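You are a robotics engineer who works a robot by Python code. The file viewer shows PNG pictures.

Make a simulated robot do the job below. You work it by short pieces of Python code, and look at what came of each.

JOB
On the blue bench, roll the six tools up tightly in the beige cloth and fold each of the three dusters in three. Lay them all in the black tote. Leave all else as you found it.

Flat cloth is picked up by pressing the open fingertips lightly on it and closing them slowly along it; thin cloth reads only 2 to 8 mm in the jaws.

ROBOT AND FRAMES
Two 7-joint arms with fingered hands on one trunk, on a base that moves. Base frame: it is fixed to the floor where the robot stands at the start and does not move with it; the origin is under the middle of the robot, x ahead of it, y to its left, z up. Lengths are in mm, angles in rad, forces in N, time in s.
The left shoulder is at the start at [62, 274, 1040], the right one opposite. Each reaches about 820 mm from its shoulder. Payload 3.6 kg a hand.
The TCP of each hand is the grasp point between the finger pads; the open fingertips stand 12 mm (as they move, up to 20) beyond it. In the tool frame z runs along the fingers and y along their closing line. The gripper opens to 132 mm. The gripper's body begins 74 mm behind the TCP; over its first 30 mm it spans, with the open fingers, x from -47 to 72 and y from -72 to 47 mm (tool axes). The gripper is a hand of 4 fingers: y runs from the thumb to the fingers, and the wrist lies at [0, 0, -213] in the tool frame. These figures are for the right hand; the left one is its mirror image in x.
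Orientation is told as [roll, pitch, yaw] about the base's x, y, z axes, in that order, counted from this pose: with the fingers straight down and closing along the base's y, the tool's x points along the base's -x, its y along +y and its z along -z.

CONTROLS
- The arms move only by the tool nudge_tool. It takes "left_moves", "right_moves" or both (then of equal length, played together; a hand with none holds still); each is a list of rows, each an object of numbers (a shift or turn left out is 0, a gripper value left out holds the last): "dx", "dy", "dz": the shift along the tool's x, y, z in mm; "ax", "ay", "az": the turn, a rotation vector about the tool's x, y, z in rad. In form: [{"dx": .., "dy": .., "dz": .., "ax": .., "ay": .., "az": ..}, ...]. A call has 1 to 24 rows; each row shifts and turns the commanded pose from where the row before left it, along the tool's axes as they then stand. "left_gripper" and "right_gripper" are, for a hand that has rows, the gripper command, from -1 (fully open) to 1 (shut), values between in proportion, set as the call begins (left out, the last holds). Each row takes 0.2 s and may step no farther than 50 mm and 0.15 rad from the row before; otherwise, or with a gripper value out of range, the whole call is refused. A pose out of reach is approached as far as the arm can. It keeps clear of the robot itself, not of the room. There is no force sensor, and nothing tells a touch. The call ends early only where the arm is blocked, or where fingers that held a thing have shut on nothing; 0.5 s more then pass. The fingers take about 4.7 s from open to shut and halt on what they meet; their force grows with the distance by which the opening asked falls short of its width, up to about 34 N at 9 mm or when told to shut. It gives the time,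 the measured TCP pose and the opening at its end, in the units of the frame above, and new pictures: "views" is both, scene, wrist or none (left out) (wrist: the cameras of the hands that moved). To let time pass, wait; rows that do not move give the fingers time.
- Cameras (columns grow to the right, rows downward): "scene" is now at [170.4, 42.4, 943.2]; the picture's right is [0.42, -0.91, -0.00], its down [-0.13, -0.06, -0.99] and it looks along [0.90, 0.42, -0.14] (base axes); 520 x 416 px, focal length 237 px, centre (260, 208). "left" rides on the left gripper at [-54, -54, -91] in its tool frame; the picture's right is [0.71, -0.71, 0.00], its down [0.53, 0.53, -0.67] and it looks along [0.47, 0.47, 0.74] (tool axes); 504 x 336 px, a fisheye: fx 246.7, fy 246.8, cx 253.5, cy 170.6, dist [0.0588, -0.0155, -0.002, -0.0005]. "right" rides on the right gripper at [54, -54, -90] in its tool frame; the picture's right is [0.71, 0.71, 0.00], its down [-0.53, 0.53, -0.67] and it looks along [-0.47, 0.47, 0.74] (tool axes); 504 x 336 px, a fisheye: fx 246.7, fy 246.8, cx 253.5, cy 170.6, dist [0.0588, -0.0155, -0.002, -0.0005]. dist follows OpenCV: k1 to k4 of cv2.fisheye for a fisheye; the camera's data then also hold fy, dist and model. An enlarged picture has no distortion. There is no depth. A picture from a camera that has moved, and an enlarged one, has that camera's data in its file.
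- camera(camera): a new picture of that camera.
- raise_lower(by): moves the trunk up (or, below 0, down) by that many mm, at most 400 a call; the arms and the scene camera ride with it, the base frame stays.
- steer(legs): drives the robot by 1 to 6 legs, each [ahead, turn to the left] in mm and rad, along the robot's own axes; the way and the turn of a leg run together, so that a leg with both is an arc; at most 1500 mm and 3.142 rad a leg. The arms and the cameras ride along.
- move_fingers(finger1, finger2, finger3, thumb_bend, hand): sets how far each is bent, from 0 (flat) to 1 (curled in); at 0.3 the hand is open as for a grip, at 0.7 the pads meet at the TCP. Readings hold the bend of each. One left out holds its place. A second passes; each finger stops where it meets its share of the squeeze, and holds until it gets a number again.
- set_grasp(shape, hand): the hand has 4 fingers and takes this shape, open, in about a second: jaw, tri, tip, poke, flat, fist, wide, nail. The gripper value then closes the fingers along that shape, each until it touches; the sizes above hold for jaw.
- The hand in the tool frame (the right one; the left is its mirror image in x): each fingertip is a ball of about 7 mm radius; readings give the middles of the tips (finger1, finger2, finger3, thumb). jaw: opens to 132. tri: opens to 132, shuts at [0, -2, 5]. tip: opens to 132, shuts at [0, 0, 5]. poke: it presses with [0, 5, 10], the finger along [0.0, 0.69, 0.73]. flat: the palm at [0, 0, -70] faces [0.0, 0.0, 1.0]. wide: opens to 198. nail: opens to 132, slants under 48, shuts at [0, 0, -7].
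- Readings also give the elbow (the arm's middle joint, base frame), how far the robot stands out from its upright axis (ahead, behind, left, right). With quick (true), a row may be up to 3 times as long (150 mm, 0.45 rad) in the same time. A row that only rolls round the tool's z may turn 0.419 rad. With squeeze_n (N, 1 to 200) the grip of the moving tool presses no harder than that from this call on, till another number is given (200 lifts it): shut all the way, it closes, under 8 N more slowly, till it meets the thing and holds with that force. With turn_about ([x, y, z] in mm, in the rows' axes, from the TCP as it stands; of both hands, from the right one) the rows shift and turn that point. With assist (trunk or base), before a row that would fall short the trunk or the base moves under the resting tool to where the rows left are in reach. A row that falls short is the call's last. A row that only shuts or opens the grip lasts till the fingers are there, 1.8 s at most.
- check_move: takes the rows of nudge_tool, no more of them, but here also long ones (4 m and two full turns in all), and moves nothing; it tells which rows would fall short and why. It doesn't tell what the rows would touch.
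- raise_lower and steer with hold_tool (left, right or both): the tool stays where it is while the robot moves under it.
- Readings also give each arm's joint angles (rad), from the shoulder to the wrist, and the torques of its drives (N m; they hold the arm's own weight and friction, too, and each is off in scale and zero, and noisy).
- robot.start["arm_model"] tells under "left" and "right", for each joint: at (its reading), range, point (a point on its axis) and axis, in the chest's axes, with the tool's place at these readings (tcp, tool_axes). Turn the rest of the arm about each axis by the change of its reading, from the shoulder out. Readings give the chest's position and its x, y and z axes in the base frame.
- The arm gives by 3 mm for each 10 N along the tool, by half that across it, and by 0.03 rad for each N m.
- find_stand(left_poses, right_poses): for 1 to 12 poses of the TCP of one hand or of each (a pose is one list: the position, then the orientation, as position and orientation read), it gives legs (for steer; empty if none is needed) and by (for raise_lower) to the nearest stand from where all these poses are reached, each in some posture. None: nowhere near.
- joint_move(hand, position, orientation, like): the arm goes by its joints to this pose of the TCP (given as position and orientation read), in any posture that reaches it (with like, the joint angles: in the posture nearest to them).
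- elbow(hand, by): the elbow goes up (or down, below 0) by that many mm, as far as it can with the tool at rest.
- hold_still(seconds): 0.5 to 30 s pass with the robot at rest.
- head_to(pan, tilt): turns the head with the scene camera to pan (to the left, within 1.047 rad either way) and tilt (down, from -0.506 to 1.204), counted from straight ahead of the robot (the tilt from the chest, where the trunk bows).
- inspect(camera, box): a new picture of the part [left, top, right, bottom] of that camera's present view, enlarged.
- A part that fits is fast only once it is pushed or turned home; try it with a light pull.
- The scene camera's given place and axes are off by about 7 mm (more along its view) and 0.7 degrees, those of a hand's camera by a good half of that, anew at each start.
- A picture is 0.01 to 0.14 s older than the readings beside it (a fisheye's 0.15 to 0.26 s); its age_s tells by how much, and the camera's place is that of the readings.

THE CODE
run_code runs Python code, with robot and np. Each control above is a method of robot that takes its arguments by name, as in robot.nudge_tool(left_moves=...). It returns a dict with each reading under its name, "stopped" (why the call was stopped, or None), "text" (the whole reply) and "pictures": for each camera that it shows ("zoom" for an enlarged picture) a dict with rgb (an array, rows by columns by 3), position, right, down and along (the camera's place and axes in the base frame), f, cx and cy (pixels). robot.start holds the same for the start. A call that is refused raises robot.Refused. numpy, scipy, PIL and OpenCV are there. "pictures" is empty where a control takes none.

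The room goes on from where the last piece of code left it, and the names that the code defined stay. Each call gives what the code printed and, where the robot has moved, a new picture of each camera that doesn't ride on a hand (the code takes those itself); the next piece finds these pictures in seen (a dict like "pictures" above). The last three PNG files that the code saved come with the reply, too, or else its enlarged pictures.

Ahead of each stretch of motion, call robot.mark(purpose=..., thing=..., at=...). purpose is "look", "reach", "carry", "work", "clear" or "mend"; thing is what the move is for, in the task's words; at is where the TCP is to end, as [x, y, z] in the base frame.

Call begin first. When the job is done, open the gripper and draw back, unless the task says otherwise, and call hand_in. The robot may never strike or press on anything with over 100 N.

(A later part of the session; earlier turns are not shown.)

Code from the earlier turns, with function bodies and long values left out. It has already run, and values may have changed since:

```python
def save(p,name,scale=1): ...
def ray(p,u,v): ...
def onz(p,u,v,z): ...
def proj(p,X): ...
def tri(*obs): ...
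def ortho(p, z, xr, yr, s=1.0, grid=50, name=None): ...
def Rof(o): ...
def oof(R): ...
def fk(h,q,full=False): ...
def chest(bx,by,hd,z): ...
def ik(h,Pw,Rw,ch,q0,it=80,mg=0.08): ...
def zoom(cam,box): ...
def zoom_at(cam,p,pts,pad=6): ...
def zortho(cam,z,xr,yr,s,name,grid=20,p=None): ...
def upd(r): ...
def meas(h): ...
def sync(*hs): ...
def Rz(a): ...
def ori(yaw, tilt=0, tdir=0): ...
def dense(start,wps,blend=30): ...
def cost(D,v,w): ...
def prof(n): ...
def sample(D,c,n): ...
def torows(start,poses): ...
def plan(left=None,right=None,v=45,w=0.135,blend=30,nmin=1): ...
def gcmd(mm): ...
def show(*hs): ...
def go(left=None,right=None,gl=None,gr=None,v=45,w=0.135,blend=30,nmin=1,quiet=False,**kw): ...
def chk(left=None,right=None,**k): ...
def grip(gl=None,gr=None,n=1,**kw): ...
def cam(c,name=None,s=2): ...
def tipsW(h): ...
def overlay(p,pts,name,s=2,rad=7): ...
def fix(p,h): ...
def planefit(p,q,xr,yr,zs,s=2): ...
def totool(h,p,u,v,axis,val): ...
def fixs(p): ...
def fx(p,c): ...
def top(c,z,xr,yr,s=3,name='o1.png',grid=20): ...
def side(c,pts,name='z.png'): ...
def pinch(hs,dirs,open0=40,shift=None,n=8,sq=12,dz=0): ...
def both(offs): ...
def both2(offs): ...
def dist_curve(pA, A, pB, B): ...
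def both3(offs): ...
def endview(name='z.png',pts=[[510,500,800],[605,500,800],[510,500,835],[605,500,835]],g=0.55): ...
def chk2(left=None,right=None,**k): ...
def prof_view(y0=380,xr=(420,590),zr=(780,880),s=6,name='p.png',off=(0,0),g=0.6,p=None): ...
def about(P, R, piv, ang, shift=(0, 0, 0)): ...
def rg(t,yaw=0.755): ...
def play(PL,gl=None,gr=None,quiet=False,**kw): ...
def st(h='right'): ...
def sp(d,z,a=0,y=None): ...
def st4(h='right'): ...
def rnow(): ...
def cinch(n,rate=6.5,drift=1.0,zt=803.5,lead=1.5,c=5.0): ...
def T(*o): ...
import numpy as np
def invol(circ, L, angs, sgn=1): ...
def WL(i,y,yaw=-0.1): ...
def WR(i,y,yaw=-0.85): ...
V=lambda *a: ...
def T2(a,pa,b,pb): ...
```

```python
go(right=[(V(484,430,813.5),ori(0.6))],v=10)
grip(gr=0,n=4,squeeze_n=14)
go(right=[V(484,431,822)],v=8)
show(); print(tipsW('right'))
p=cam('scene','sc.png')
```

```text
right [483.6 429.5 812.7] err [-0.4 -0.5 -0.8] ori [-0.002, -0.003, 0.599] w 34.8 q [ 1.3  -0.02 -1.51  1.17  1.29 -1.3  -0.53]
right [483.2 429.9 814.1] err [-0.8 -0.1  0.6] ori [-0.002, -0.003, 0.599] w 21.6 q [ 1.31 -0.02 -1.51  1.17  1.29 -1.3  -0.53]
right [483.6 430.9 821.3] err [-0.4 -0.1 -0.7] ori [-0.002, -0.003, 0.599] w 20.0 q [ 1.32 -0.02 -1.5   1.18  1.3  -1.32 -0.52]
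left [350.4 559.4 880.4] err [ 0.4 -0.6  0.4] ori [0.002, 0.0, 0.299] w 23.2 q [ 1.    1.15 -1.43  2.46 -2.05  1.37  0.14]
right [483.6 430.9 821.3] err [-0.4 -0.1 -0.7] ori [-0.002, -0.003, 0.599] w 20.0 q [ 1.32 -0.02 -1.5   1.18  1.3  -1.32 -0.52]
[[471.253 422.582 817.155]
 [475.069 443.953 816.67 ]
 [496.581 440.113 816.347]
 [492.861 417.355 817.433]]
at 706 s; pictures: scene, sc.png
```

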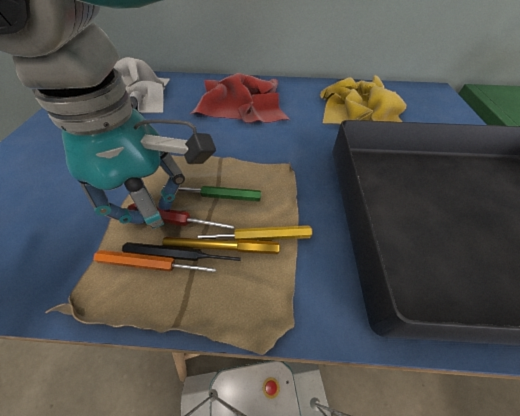

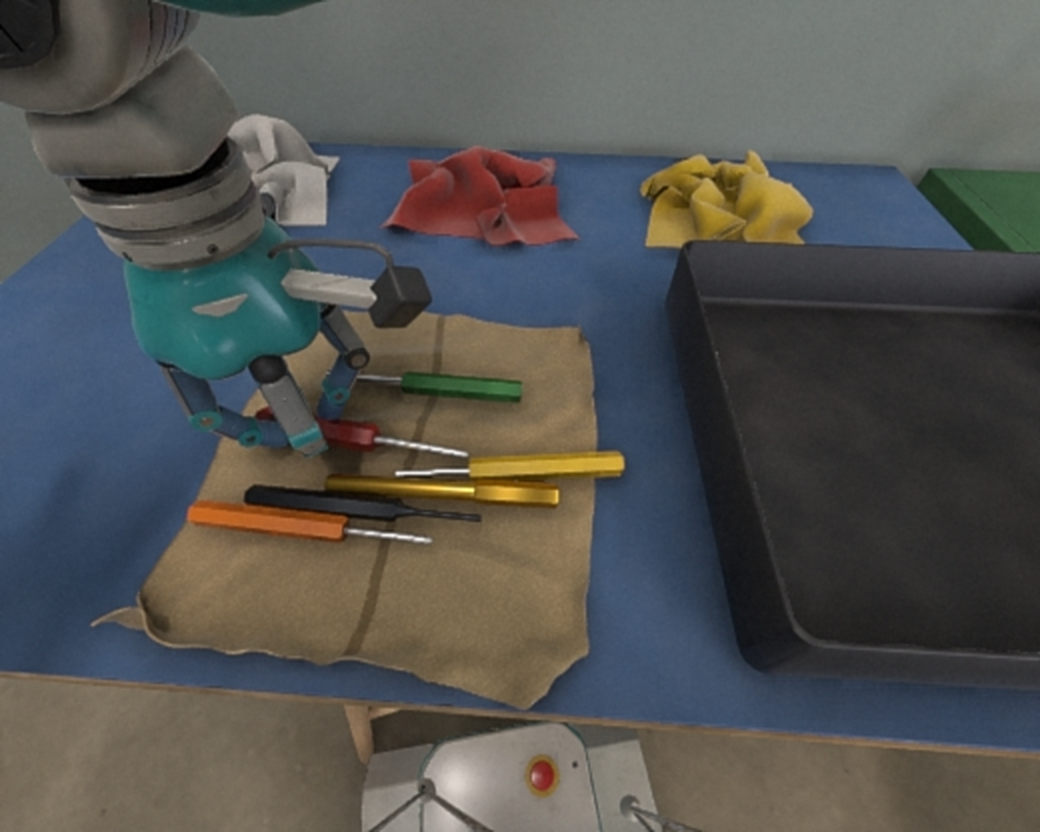

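```python
go(right=[(V(486,425,826),ori(0.7)),(V(483,401,822),ori(0.715)),(V(482.5,399,814),ori(0.715))],v=10,blend=5)
grip(gr=30,n=2)
robot.mark(purpose='mend',thing='yellow tool',at=[463,262,812])
go(right=[V(482.5,399,845),(V(470,320,858),ori(0.8)),(V(463,264,850),ori(0.84))],gr=32,v=30,blend=15)
show(); print(tipsW('right'))
top('scene',808,(390,560),(210,510),3.3,'top_s.png',20)
top('right',805,(400,520),(200,380),5,'top_r.png',20)
```

```text
right [482.1 399.2 814.8] err [-0.4  0.2  0.8] ori [0.0, -0.002, 0.716] w 20.0 q [ 1.3   0.09 -1.54  1.33  1.29 -1.29 -0.59]
right [481.7 399.  812.7] err [-0.8  0.  -1.3] ori [-0.002, 0.0, 0.716] w 30.0 q [ 1.3   0.09 -1.55  1.33  1.29 -1.29 -0.59]
right [461.6 263.1 849.6] err [-1.4 -0.9 -0.4] ori [0.002, -0.002, 0.834] w 31.2 q [ 1.29  0.53 -1.59  1.95  1.23 -1.3  -0.52]
left [350.3 559.3 880.4] err [ 0.3 -0.7  0.4] ori [0.002, 0.0, 0.299] w 23.2 q [ 1.    1.15 -1.43  2.46 -2.05  1.37  0.14]
right [461.6 263.1 849.6] err [-1.4 -0.9 -0.4] ori [0.002, -0.002, 0.834] w 31.2 q [ 1.29  0.53 -1.59  1.95  1.23 -1.3  -0.52]
[[446.199 246.435 844.955]
 [445.037 277.599 845.043]
 [475.997 280.027 844.446]
 [477.879 248.613 845.257]]
at 711 s; pictures: scene, top_s.png, top_r.png
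```

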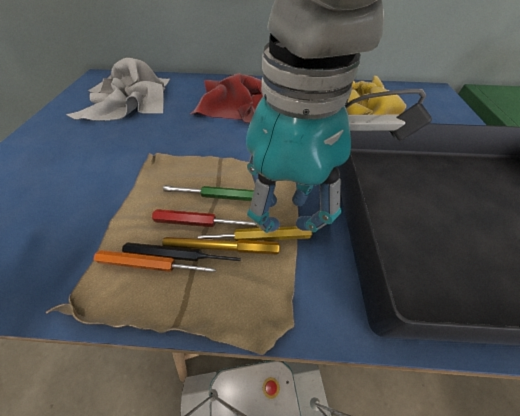

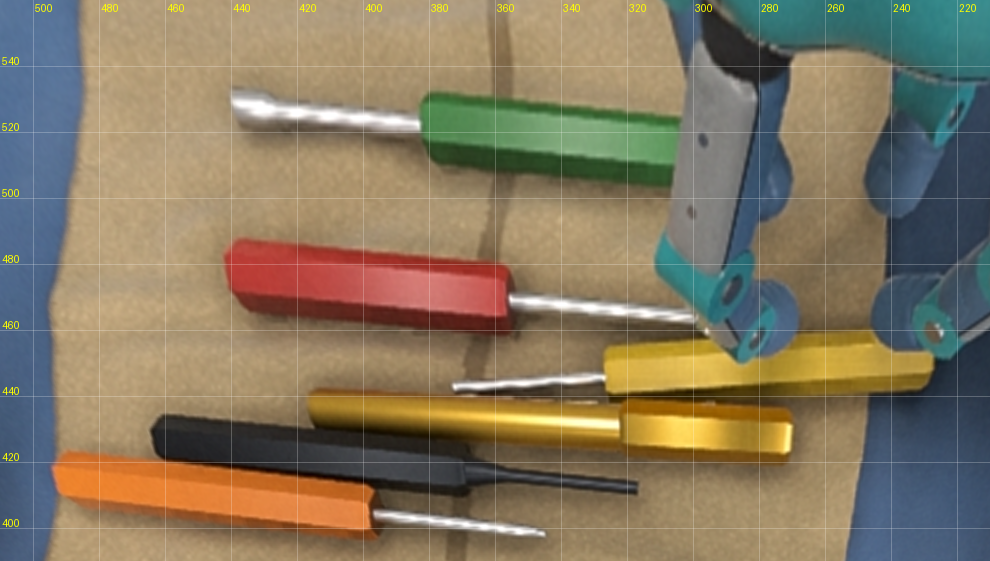

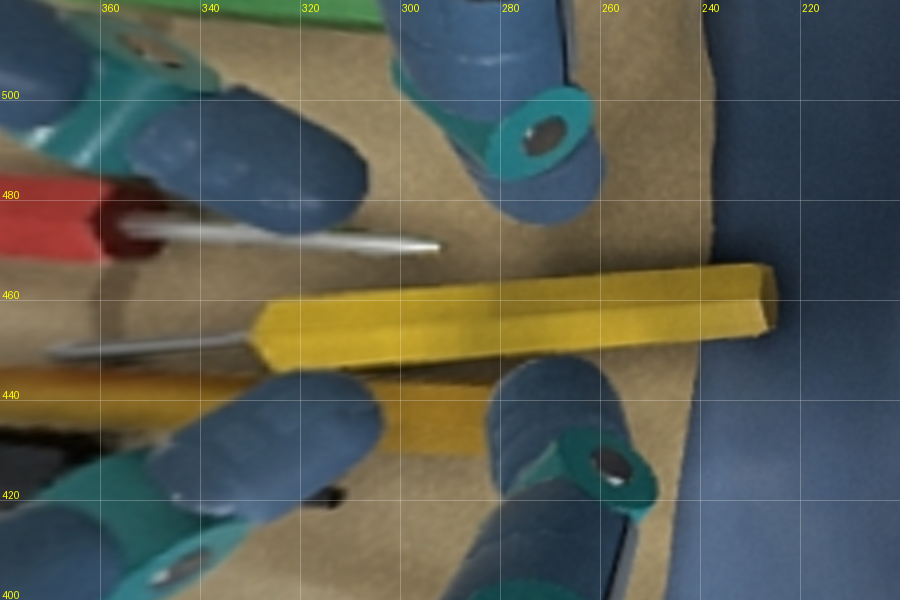

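```python
go(right=[(V(460.5,243,828),ori(0.86))],gr=29,v=15)
show(); print(tipsW('right'))
p=cam('scene','sc.png')
top('right',805,(420,500),(200,310),8,'top_r.png',10)
```

```text
right [459.8 242.7 826.9] err [-0.7 -0.3 -1.1] ori [0.003, 0.002, 0.859] w 28.0 q [ 1.24  0.57 -1.63  1.96  1.17 -1.26 -0.56]
left [350.4 559.4 880.3] err [ 0.4 -0.6  0.3] ori [0.002, 0.0, 0.299] w 23.2 q [ 1.    1.14 -1.43  2.46 -2.05  1.37  0.14]
right [459.8 242.7 826.9] err [-0.7 -0.3 -1.1] ori [0.003, 0.002, 0.859] w 28.0 q [ 1.24  0.57 -1.63  1.96  1.17 -1.26 -0.56]
[[445.155 226.663 822.245]
 [443.488 256.887 820.865]
 [473.52  258.321 821.758]
 [475.336 228.888 822.038]]
at 712 s; pictures: scene, sc.png, top_r.png
```

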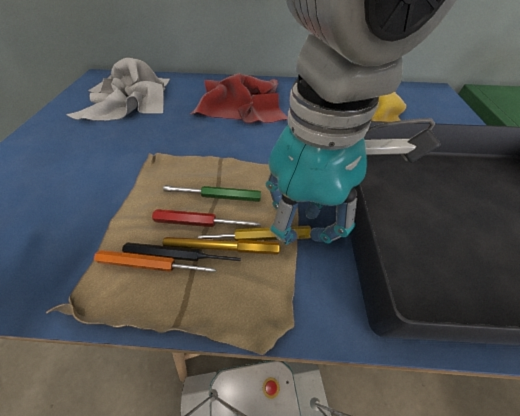

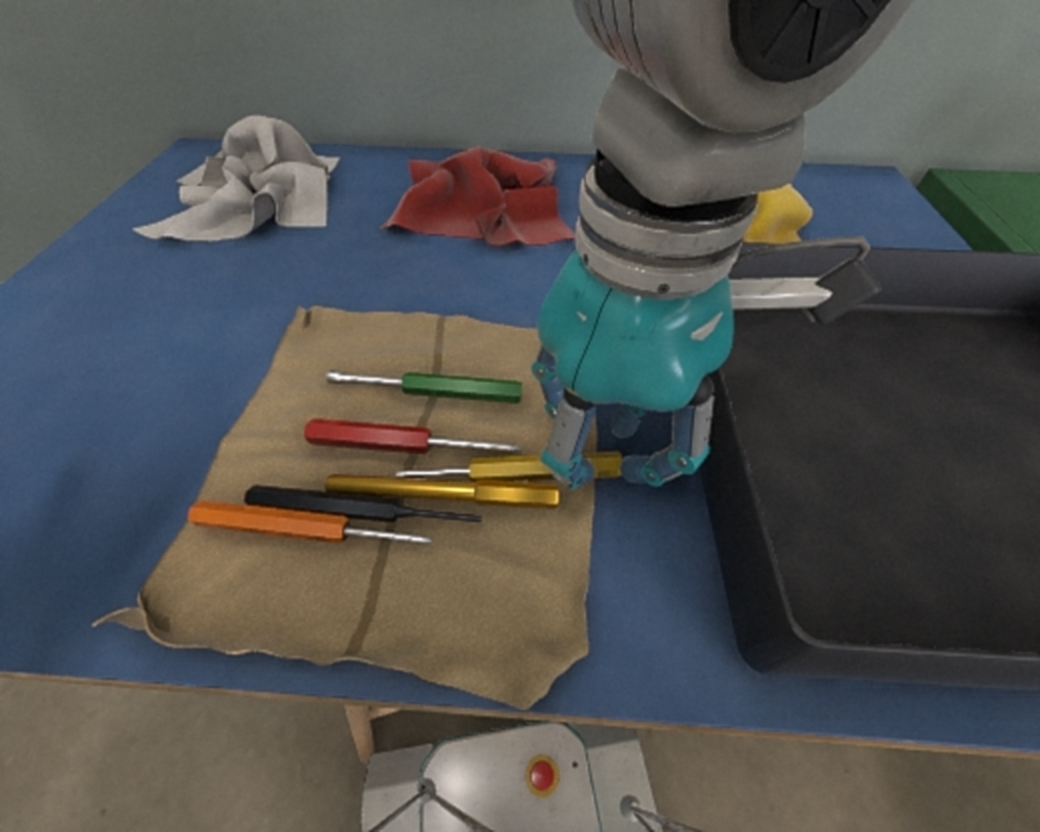

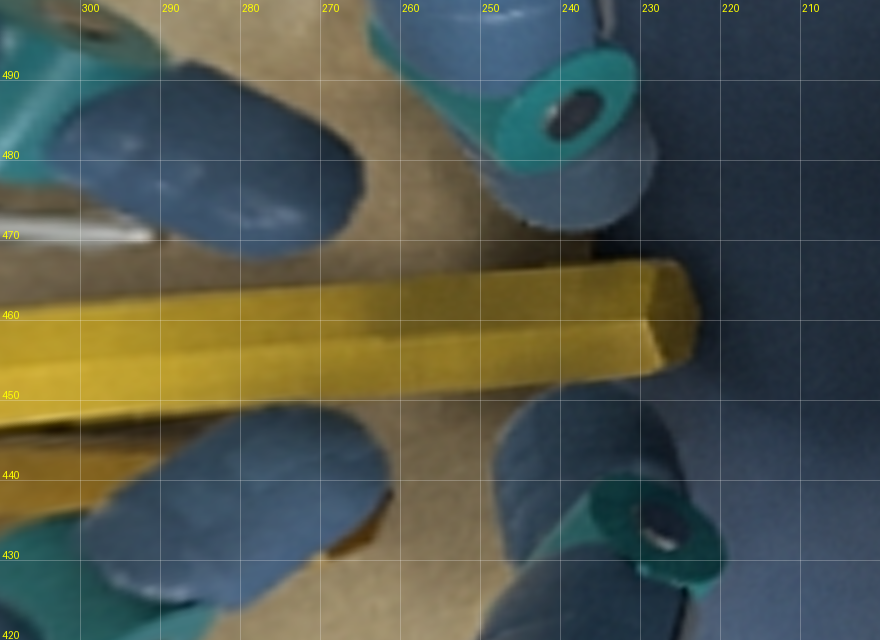

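```python
go(right=[V(460,241,816),V(460,242,812)],v=8,blend=0)
show(); print(tipsW('right'))
grip(gr=0,n=4,squeeze_n=16)
go(right=[V(461,242,830)],v=8)
show(); print(tipsW('right'))
p=cam('scene','sc.png')
```

```text
right [459.5 242.  811. ] err [-0.5  0.  -1. ] ori [0.002, 0.002, 0.859] w 28.8 q [ 1.22  0.56 -1.65  1.93  1.14 -1.24 -0.56]
left [350.4 559.4 880.3] err [ 0.4 -0.6  0.3] ori [0.002, 0.0, 0.299] w 23.2 q [ 1.    1.14 -1.43  2.46 -2.05  1.37  0.14]
right [459.5 242.  811. ] err [-0.5  0.  -1. ] ori [0.002, 0.002, 0.859] w 28.8 q [ 1.22  0.56 -1.65  1.93  1.14 -1.24 -0.56]
[[444.858 225.96  806.345]
 [443.357 255.912 805.843]
 [473.223 257.618 805.858]
 [475.04  228.185 806.159]]
right [459.9 241.9 812.5] err [-0.1 -0.1  0.5] ori [0.002, 0.0, 0.859] w 20.0 q [ 1.22  0.56 -1.65  1.94  1.14 -1.24 -0.56]
right [460.5 241.9 829.7] err [-0.5 -0.1 -0.3] ori [0.002, 0.002, 0.859] w 18.8 q [ 1.25  0.58 -1.62  1.97  1.18 -1.27 -0.56]
left [350.4 559.4 880.4] err [ 0.4 -0.6  0.4] ori [0.002, 0.0, 0.299] w 23.2 q [ 1.    1.15 -1.43  2.46 -2.05  1.37  0.14]
right [460.5 241.9 829.7] err [-0.5 -0.1 -0.3] ori [0.002, 0.002, 0.859] w 18.8 q [ 1.25  0.58 -1.62  1.97  1.18 -1.27 -0.56]
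[[451.647 231.037 825.727]
 [449.411 250.796 825.929]
 [468.993 252.524 825.574]
 [470.711 233.081 825.673]]
at 716 s; pictures: scene, sc.png
```

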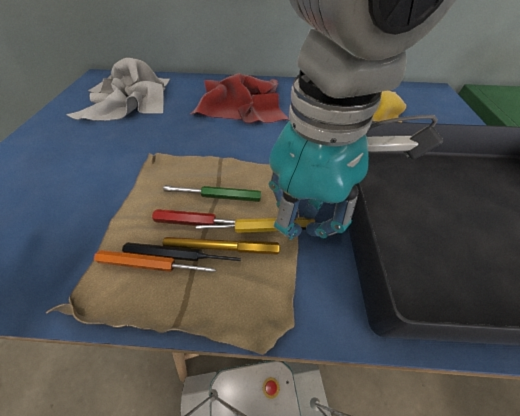

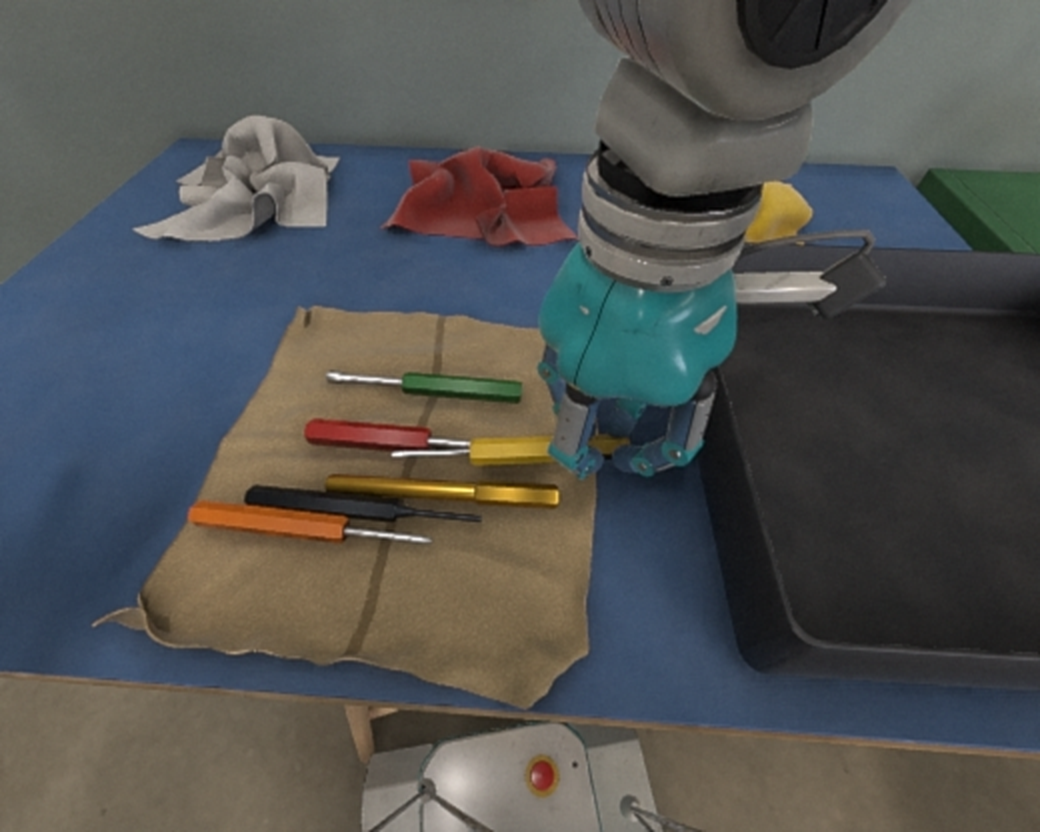

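```python
robot.mark(purpose='mend',thing='yellow tool',at=[454,309,826])
go(right=[(V(458,270,834),ori(0.78)),(V(454.5,309,832),ori(0.72)),(V(454.5,309,826.5),ori(0.72))],v=15,blend=5)
show(); print(tipsW('right'))
p=cam('scene','sc.png'); pr=cam('right','r.png')
top('right',812,(400,500),(270,450),6,'top_r.png',10)
```

```text
right [453.7 308.9 825.7] err [-0.8 -0.1 -0.8] ori [-0.003, 0.004, 0.716] w 18.6 q [ 1.25  0.36 -1.58  1.78  1.2  -1.32 -0.41]
left [350.4 559.3 880.4] err [ 0.4 -0.7  0.4] ori [0.002, 0.0, 0.299] w 23.2 q [ 1.    1.14 -1.43  2.46 -2.05  1.37  0.14]
right [453.7 308.9 825.7] err [-0.8 -0.1 -0.8] ori [-0.003, 0.004, 0.716] w 18.6 q [ 1.25  0.36 -1.58  1.78  1.2  -1.32 -0.41]
[[443.396 299.39  821.757]
 [443.998 319.266 821.859]
 [463.628 318.184 821.544]
 [462.557 298.696 821.741]]
at 717 s; pictures: scene, sc.png, r.png, top_r.png
```

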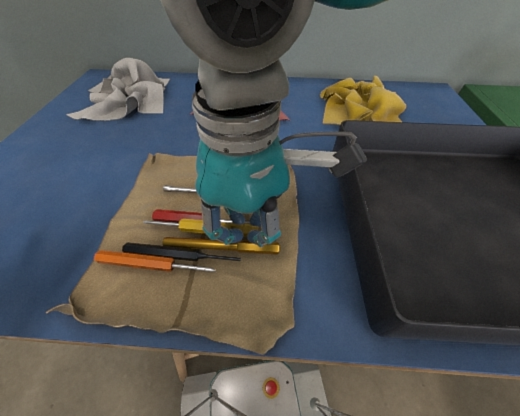

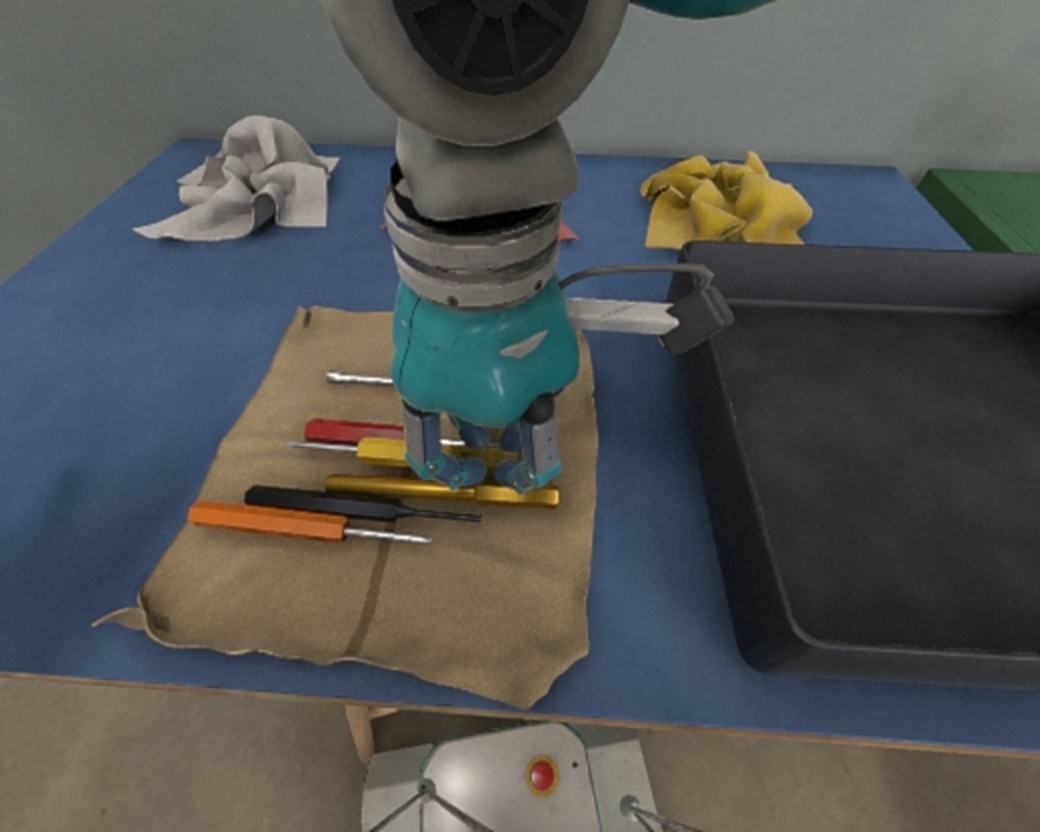

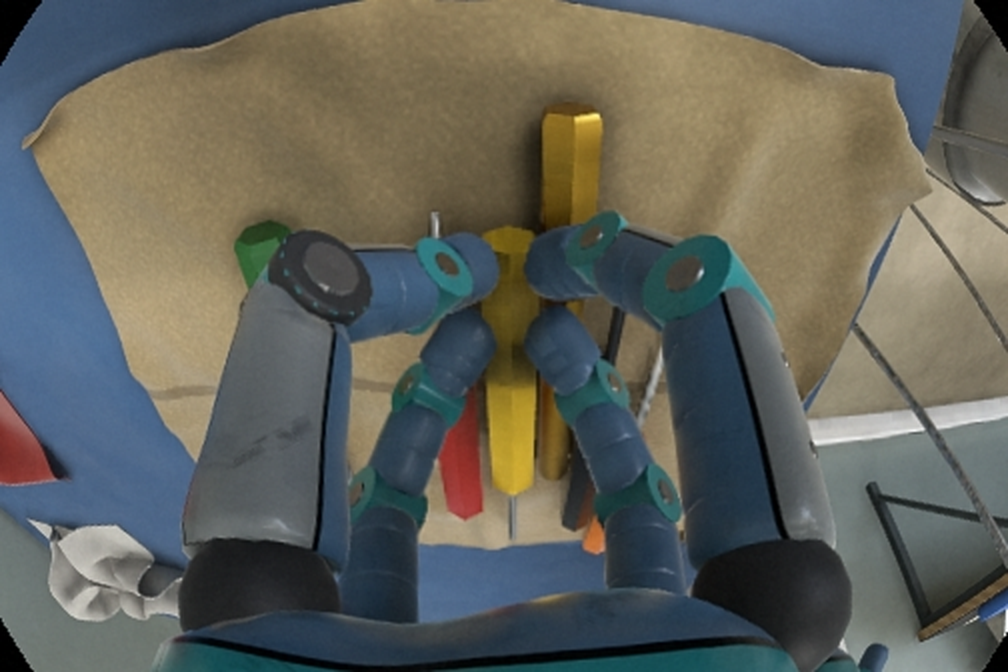

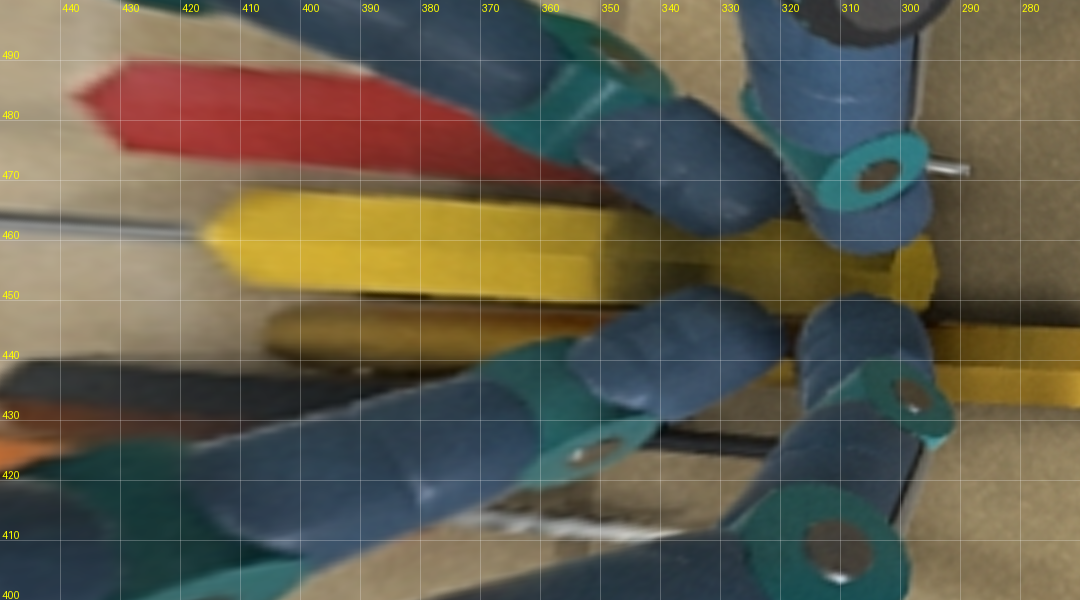

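```python
go(right=[V(454.8,309,825)],v=5)
grip(gr=28,n=2)
robot.mark(purpose='mend',thing='brass punch',at=[437,320,826])
RP=ori(-0.07,0.42,np.pi/2-0.07)
go(right=[V(455,305,842),(V(442,288,850),ori(0.2,0.3,np.pi/2)),(V(438.5,284,836),RP)],gr=60,v=20,blend=8)
show(); print(tipsW('right'))
p=cam('scene','sc.png'); pr=cam('right','r.png')
top('right',805,(390,500),(230,380),6,'top_r.png',10)
```

```text
right [454.2 309.1 824.1] err [-0.6  0.1 -0.9] ori [-0.003, 0.002, 0.716] w 18.6 q [ 1.25  0.36 -1.58  1.78  1.2  -1.32 -0.41]
right [454.2 309.2 824.3] err [-0.6  0.2 -0.7] ori [-0.003, 0.002, 0.716] w 28.8 q [ 1.25  0.36 -1.58  1.78  1.2  -1.32 -0.41]
right [437.9 283.6 835. ] err [-0.6 -0.4 -1. ] ori [0.421, 0.002, -0.07] w 60.6 q [ 0.91  0.67 -1.4   2.12  0.84 -1.1   0.32]
left [350.3 559.3 880.4] err [ 0.3 -0.7  0.4] ori [0.002, 0.0, 0.299] w 23.2 q [ 1.    1.15 -1.43  2.46 -2.05  1.37  0.14]
right [437.9 283.6 835. ] err [-0.6 -0.4 -1. ] ori [0.421, 0.002, -0.07] w 60.6 q [ 0.91  0.67 -1.4   2.12  0.84 -1.1   0.32]
[[401.23  288.301 830.328]
 [440.189 318.822 844.998]
 [474.865 283.372 830.394]
 [435.951 252.075 815.488]]
at 722 s; pictures: scene, sc.png, r.png, top_r.png
```

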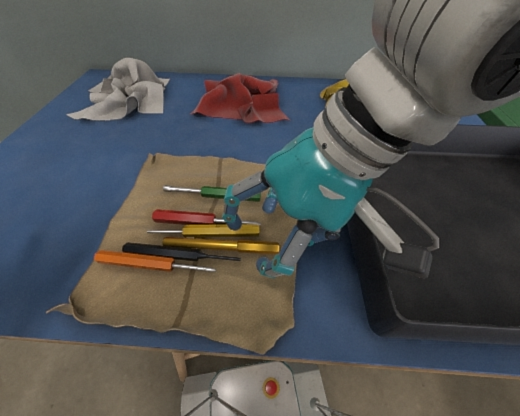

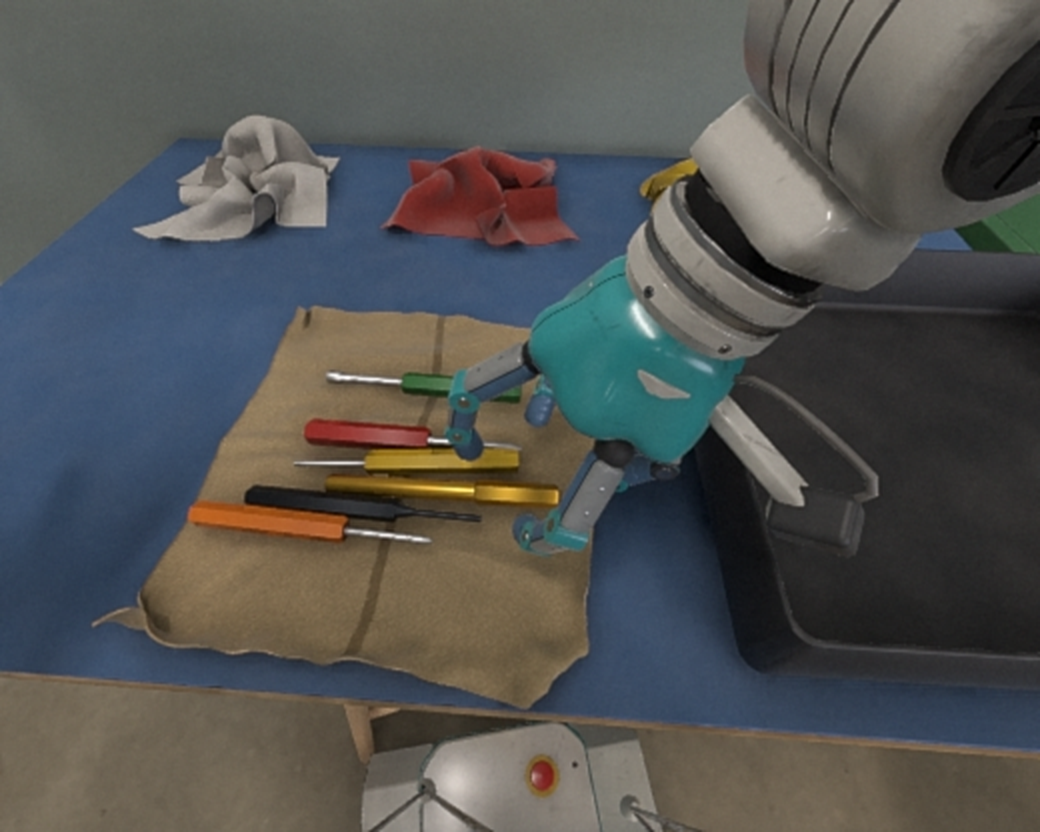

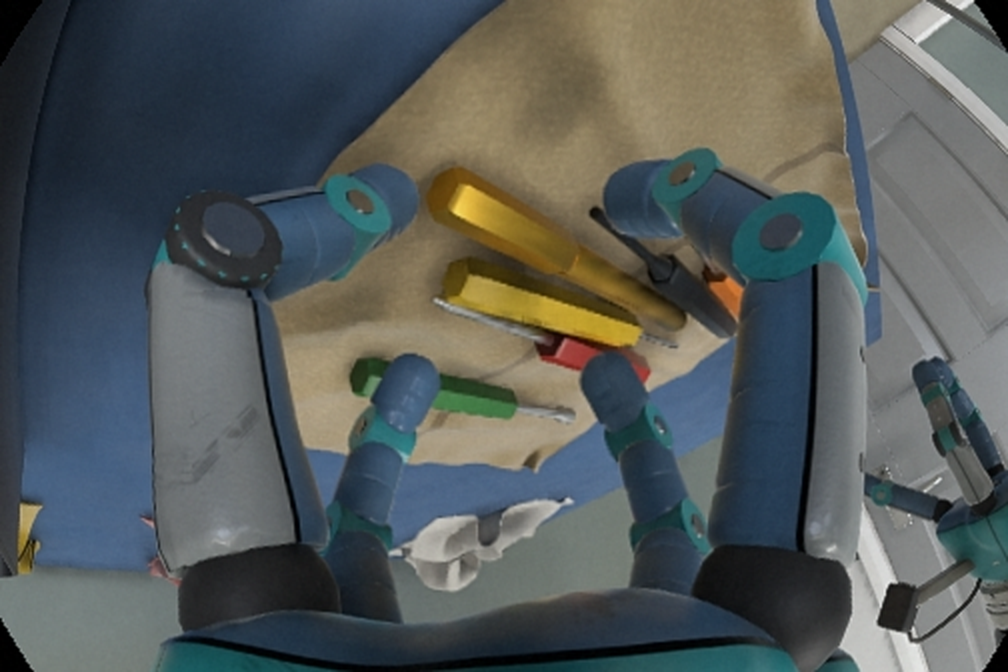

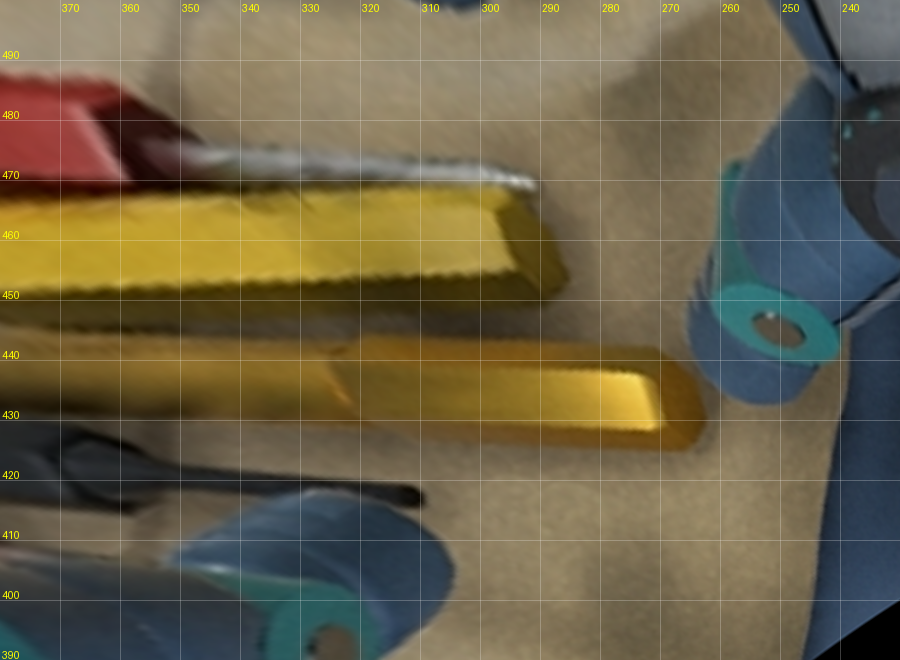

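```python
go(right=[V(436.5,287,828.5),V(437.7,303,828.5),V(438.7,316,828.5)],v=7,blend=3)
show(); print(tipsW('right'))
robot.mark(purpose='mend',thing='orange tool',at=[420,470,812])
go(right=[V(438.5,310,845),(V(430,400,870),ori(0.4,0.15,np.pi/2)),(V(426,470,850),ori(0.68))],gr=29,v=30,blend=15)
show(); print(tipsW('right'))
top('scene',808,(390,560),(210,510),3.3,'top_s.png',20)
top('right',805,(380,500),(380,520),6,'top_r.png',10)
```

```text
right [437.6 315.9 827.7] err [-1.1 -0.1 -0.8] ori [0.417, 0.0, -0.068] w 60.8 q [ 0.92  0.56 -1.4   2.04  0.83 -1.12  0.33]
left [350.3 559.4 880.4] err [ 0.3 -0.6  0.4] ori [0.002, 0.0, 0.299] w 23.2 q [ 1.    1.14 -1.43  2.46 -2.05  1.37  0.14]
right [437.6 315.9 827.7] err [-1.1 -0.1 -0.8] ori [0.417, 0.0, -0.068] w 60.8 q [ 0.92  0.56 -1.4   2.04  0.83 -1.12  0.33]
[[400.928 320.508 822.946]
 [439.801 351.168 837.556]
 [474.574 315.727 823.159]
 [435.748 284.291 808.315]]
right [425.6 463.3 851.3] err [-0.4 -6.7  1.3] ori [0.012, -0.005, 0.651] w 28.4 q [ 1.36 -0.1  -1.46  1.26  1.29 -1.38 -0.43]
left [350.5 559.2 880.4] err [ 0.5 -0.8  0.4] ori [0.002, 0.0, 0.299] w 23.2 q [ 1.    1.14 -1.43  2.46 -2.05  1.37  0.14]
right [425.6 463.3 851.3] err [-0.4 -6.7  1.3] ori [0.012, -0.005, 0.651] w 28.4 q [ 1.36 -0.1  -1.46  1.26  1.29 -1.38 -0.43]
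[[408.622 450.31  846.592]
 [413.22  480.081 847.151]
 [442.091 475.687 846.401]
 [437.789 446.522 845.548]]
at 725 s; pictures: scene, top_s.png, top_r.png
```

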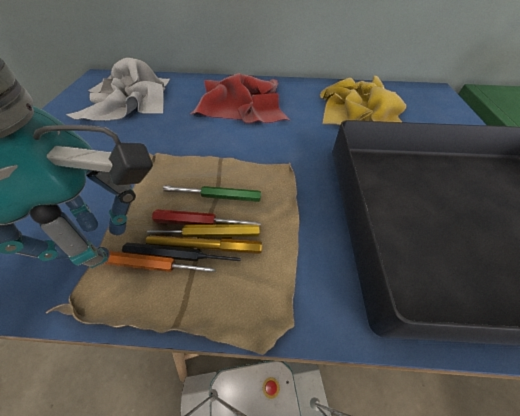

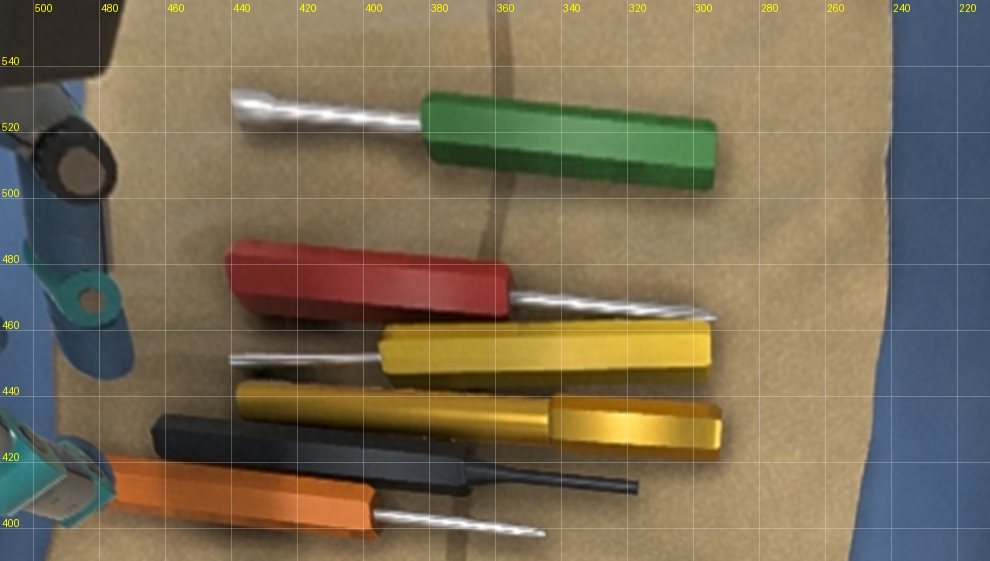

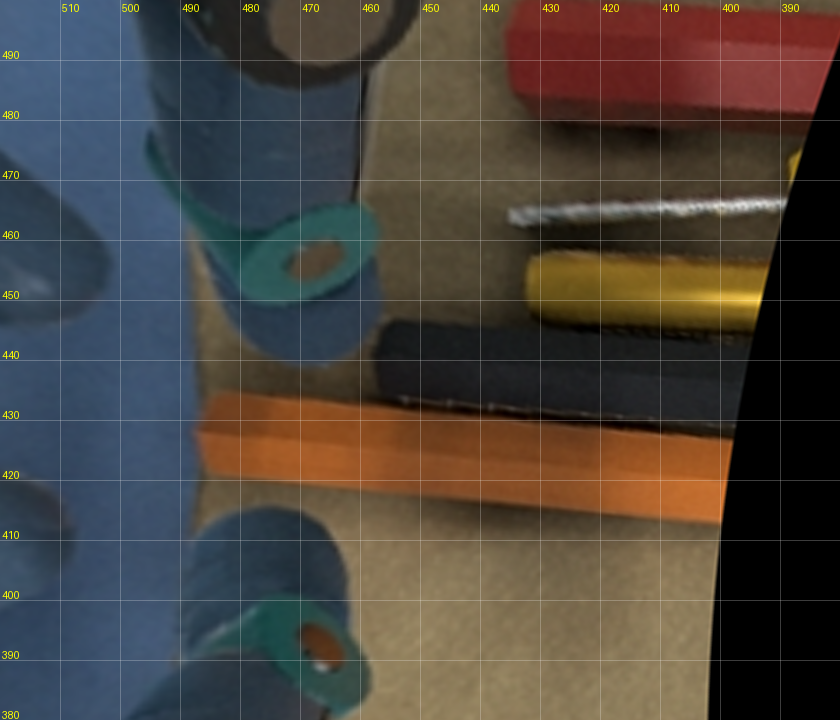

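```python
sync()
robot.mark(purpose='mend',thing='black punch',at=[440,420,831])
RLp=ori(-0.08,0.42,-np.pi/2-0.08)
go(left=[V(352,559,882),(V(400,510,880),ori(0.1,0.25,-np.pi/2)),(V(440,445,848),RLp)],right=[V(430,400,875),V(440,300,895),V(450,240,900)],gl=60,v=35,blend=15)
show(); print(tipsW('left'))
p=cam('scene','sc.png'); pl=cam('left','l.png')
top('left',809,(390,510),(340,520),6,'top_l.png',10)
```

```text
left [440.4 445.9 847.7] err [ 0.4  0.9 -0.3] ori [-0.424, -0.002, -0.073] w 59.0 q [ 0.99  0.89 -1.38  2.03 -1.81  0.97 -0.52]
right [450.1 240.  899.2] err [ 0.1  0.  -0.8] ori [0.014, -0.011, 0.647] w 28.4 q [ 1.28  0.65 -1.46  2.13  1.27 -1.41 -0.31]
left [440.4 445.9 847.7] err [ 0.4  0.9 -0.3] ori [-0.424, -0.002, -0.073] w 59.0 q [ 0.99  0.89 -1.38  2.03 -1.81  0.97 -0.52]
right [450.1 240.  899.2] err [ 0.1  0.  -0.8] ori [0.014, -0.011, 0.647] w 28.4 q [ 1.28  0.65 -1.46  2.13  1.27 -1.41 -0.31]
[[537.094 442.547 857.081]
 [442.809 476.912 827.406]
 [345.265 455.98  855.868]
 [438.218 409.488 857.801]]
at 728 s; pictures: scene, sc.png, l.png, top_l.png
```

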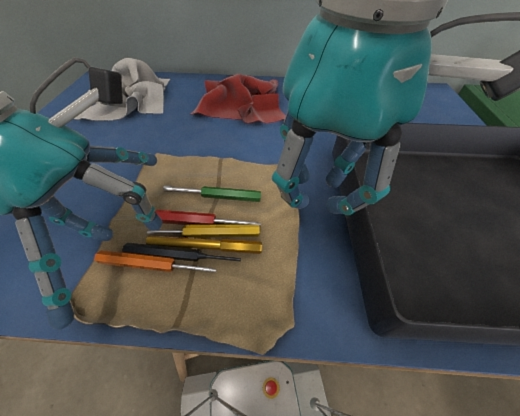

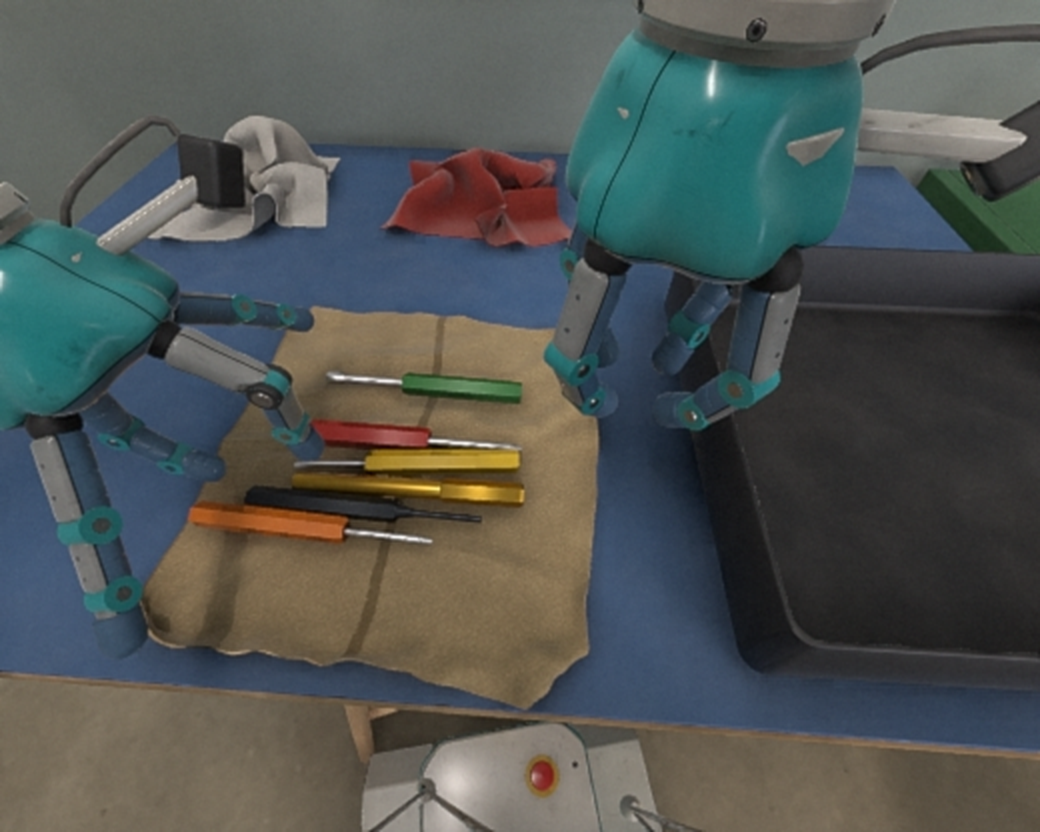

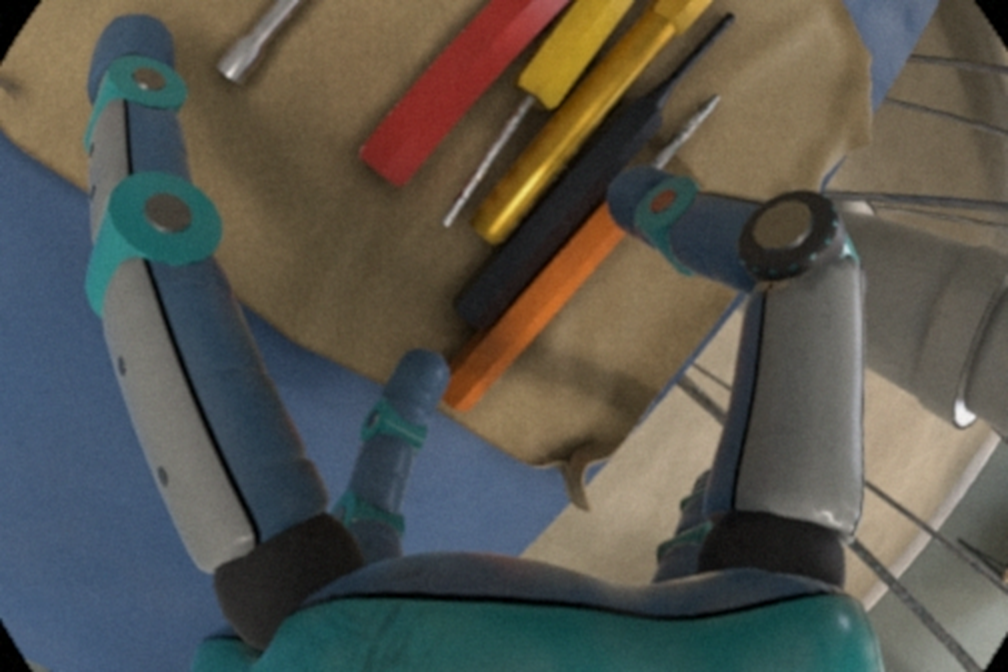

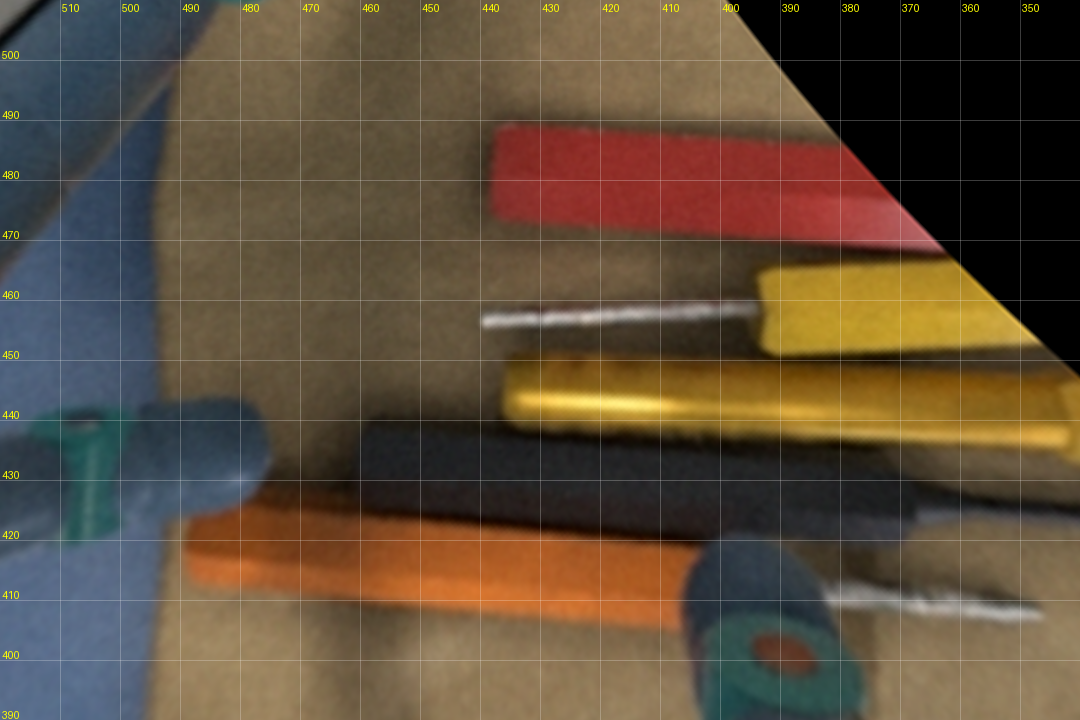

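```python
go(left=[V(435,442,832),V(433,416,832)],right=[V(452,200,910),V(455,160,920)],v=8,blend=3)
show(); print(tipsW('left'))
RLq=ori(-0.35,0.42,-np.pi/2-0.35)
robot.mark(purpose='mend',thing='red tool',at=[475,346,832])
go(left=[V(436,420,852),(V(484,352,856),RLq),(V(486.5,346,832),RLq)],v=20,blend=8)
go(left=[V(475,346,832)],v=4)
show(); print(tipsW('left'))
top('left',809,(390,510),(280,460),6,'top_l.png',10)
p=cam('scene','sc.png')
```

```text
left [433.8 417.2 831.8] err [ 0.8  1.2 -0.2] ori [-0.422, -0.002, -0.072] w 59.2 q [ 0.97  0.8  -1.4   2.   -1.9   0.97 -0.43]
right [454.7 159.6 919.7] err [-0.3 -0.4 -0.3] ori [0.016, -0.009, 0.646] w 28.4 q [ 1.25  0.94 -1.44  2.32  1.3  -1.38 -0.4 ]
left [433.8 417.2 831.8] err [ 0.8  1.2 -0.2] ori [-0.422, -0.002, -0.072] w 59.2 q [ 0.97  0.8  -1.4   2.   -1.9   0.97 -0.43]
right [454.7 159.6 919.7] err [-0.3 -0.4 -0.3] ori [0.016, -0.009, 0.646] w 28.4 q [ 1.25  0.94 -1.44  2.32  1.3  -1.38 -0.4 ]
[[530.496 413.925 841.189]
 [436.181 448.255 811.568]
 [338.654 427.168 839.974]
 [431.653 380.765 841.828]]
left [486.9 347.1 832.5] err [0.4 1.1 0.5] ori [-0.426, 0.0, -0.344] w 59.2 q [ 1.1   0.51 -1.39  1.63 -1.66  1.06 -0.83]
left [475.8 347.4 832. ] err [0.8 1.4 0. ] ori [-0.426, -0.002, -0.344] w 59.2 q [ 1.09  0.52 -1.4   1.68 -1.69  1.05 -0.79]
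left [475.8 347.4 832. ] err [0.8 1.4 0. ] ori [-0.426, -0.002, -0.344] w 59.2 q [ 1.09  0.52 -1.4   1.68 -1.69  1.05 -0.79]
right [454.9 159.7 919.7] err [-0.1 -0.3 -0.3] ori [0.014, -0.009, 0.646] w 28.4 q [ 1.25  0.94 -1.44  2.32  1.3  -1.38 -0.4 ]
[[568.074 318.302 841.374]
 [486.409 376.597 811.644]
 [386.841 382.595 840.161]
 [463.957 312.92  842.174]]
at 734 s; pictures: scene, top_l.png, sc.png
```

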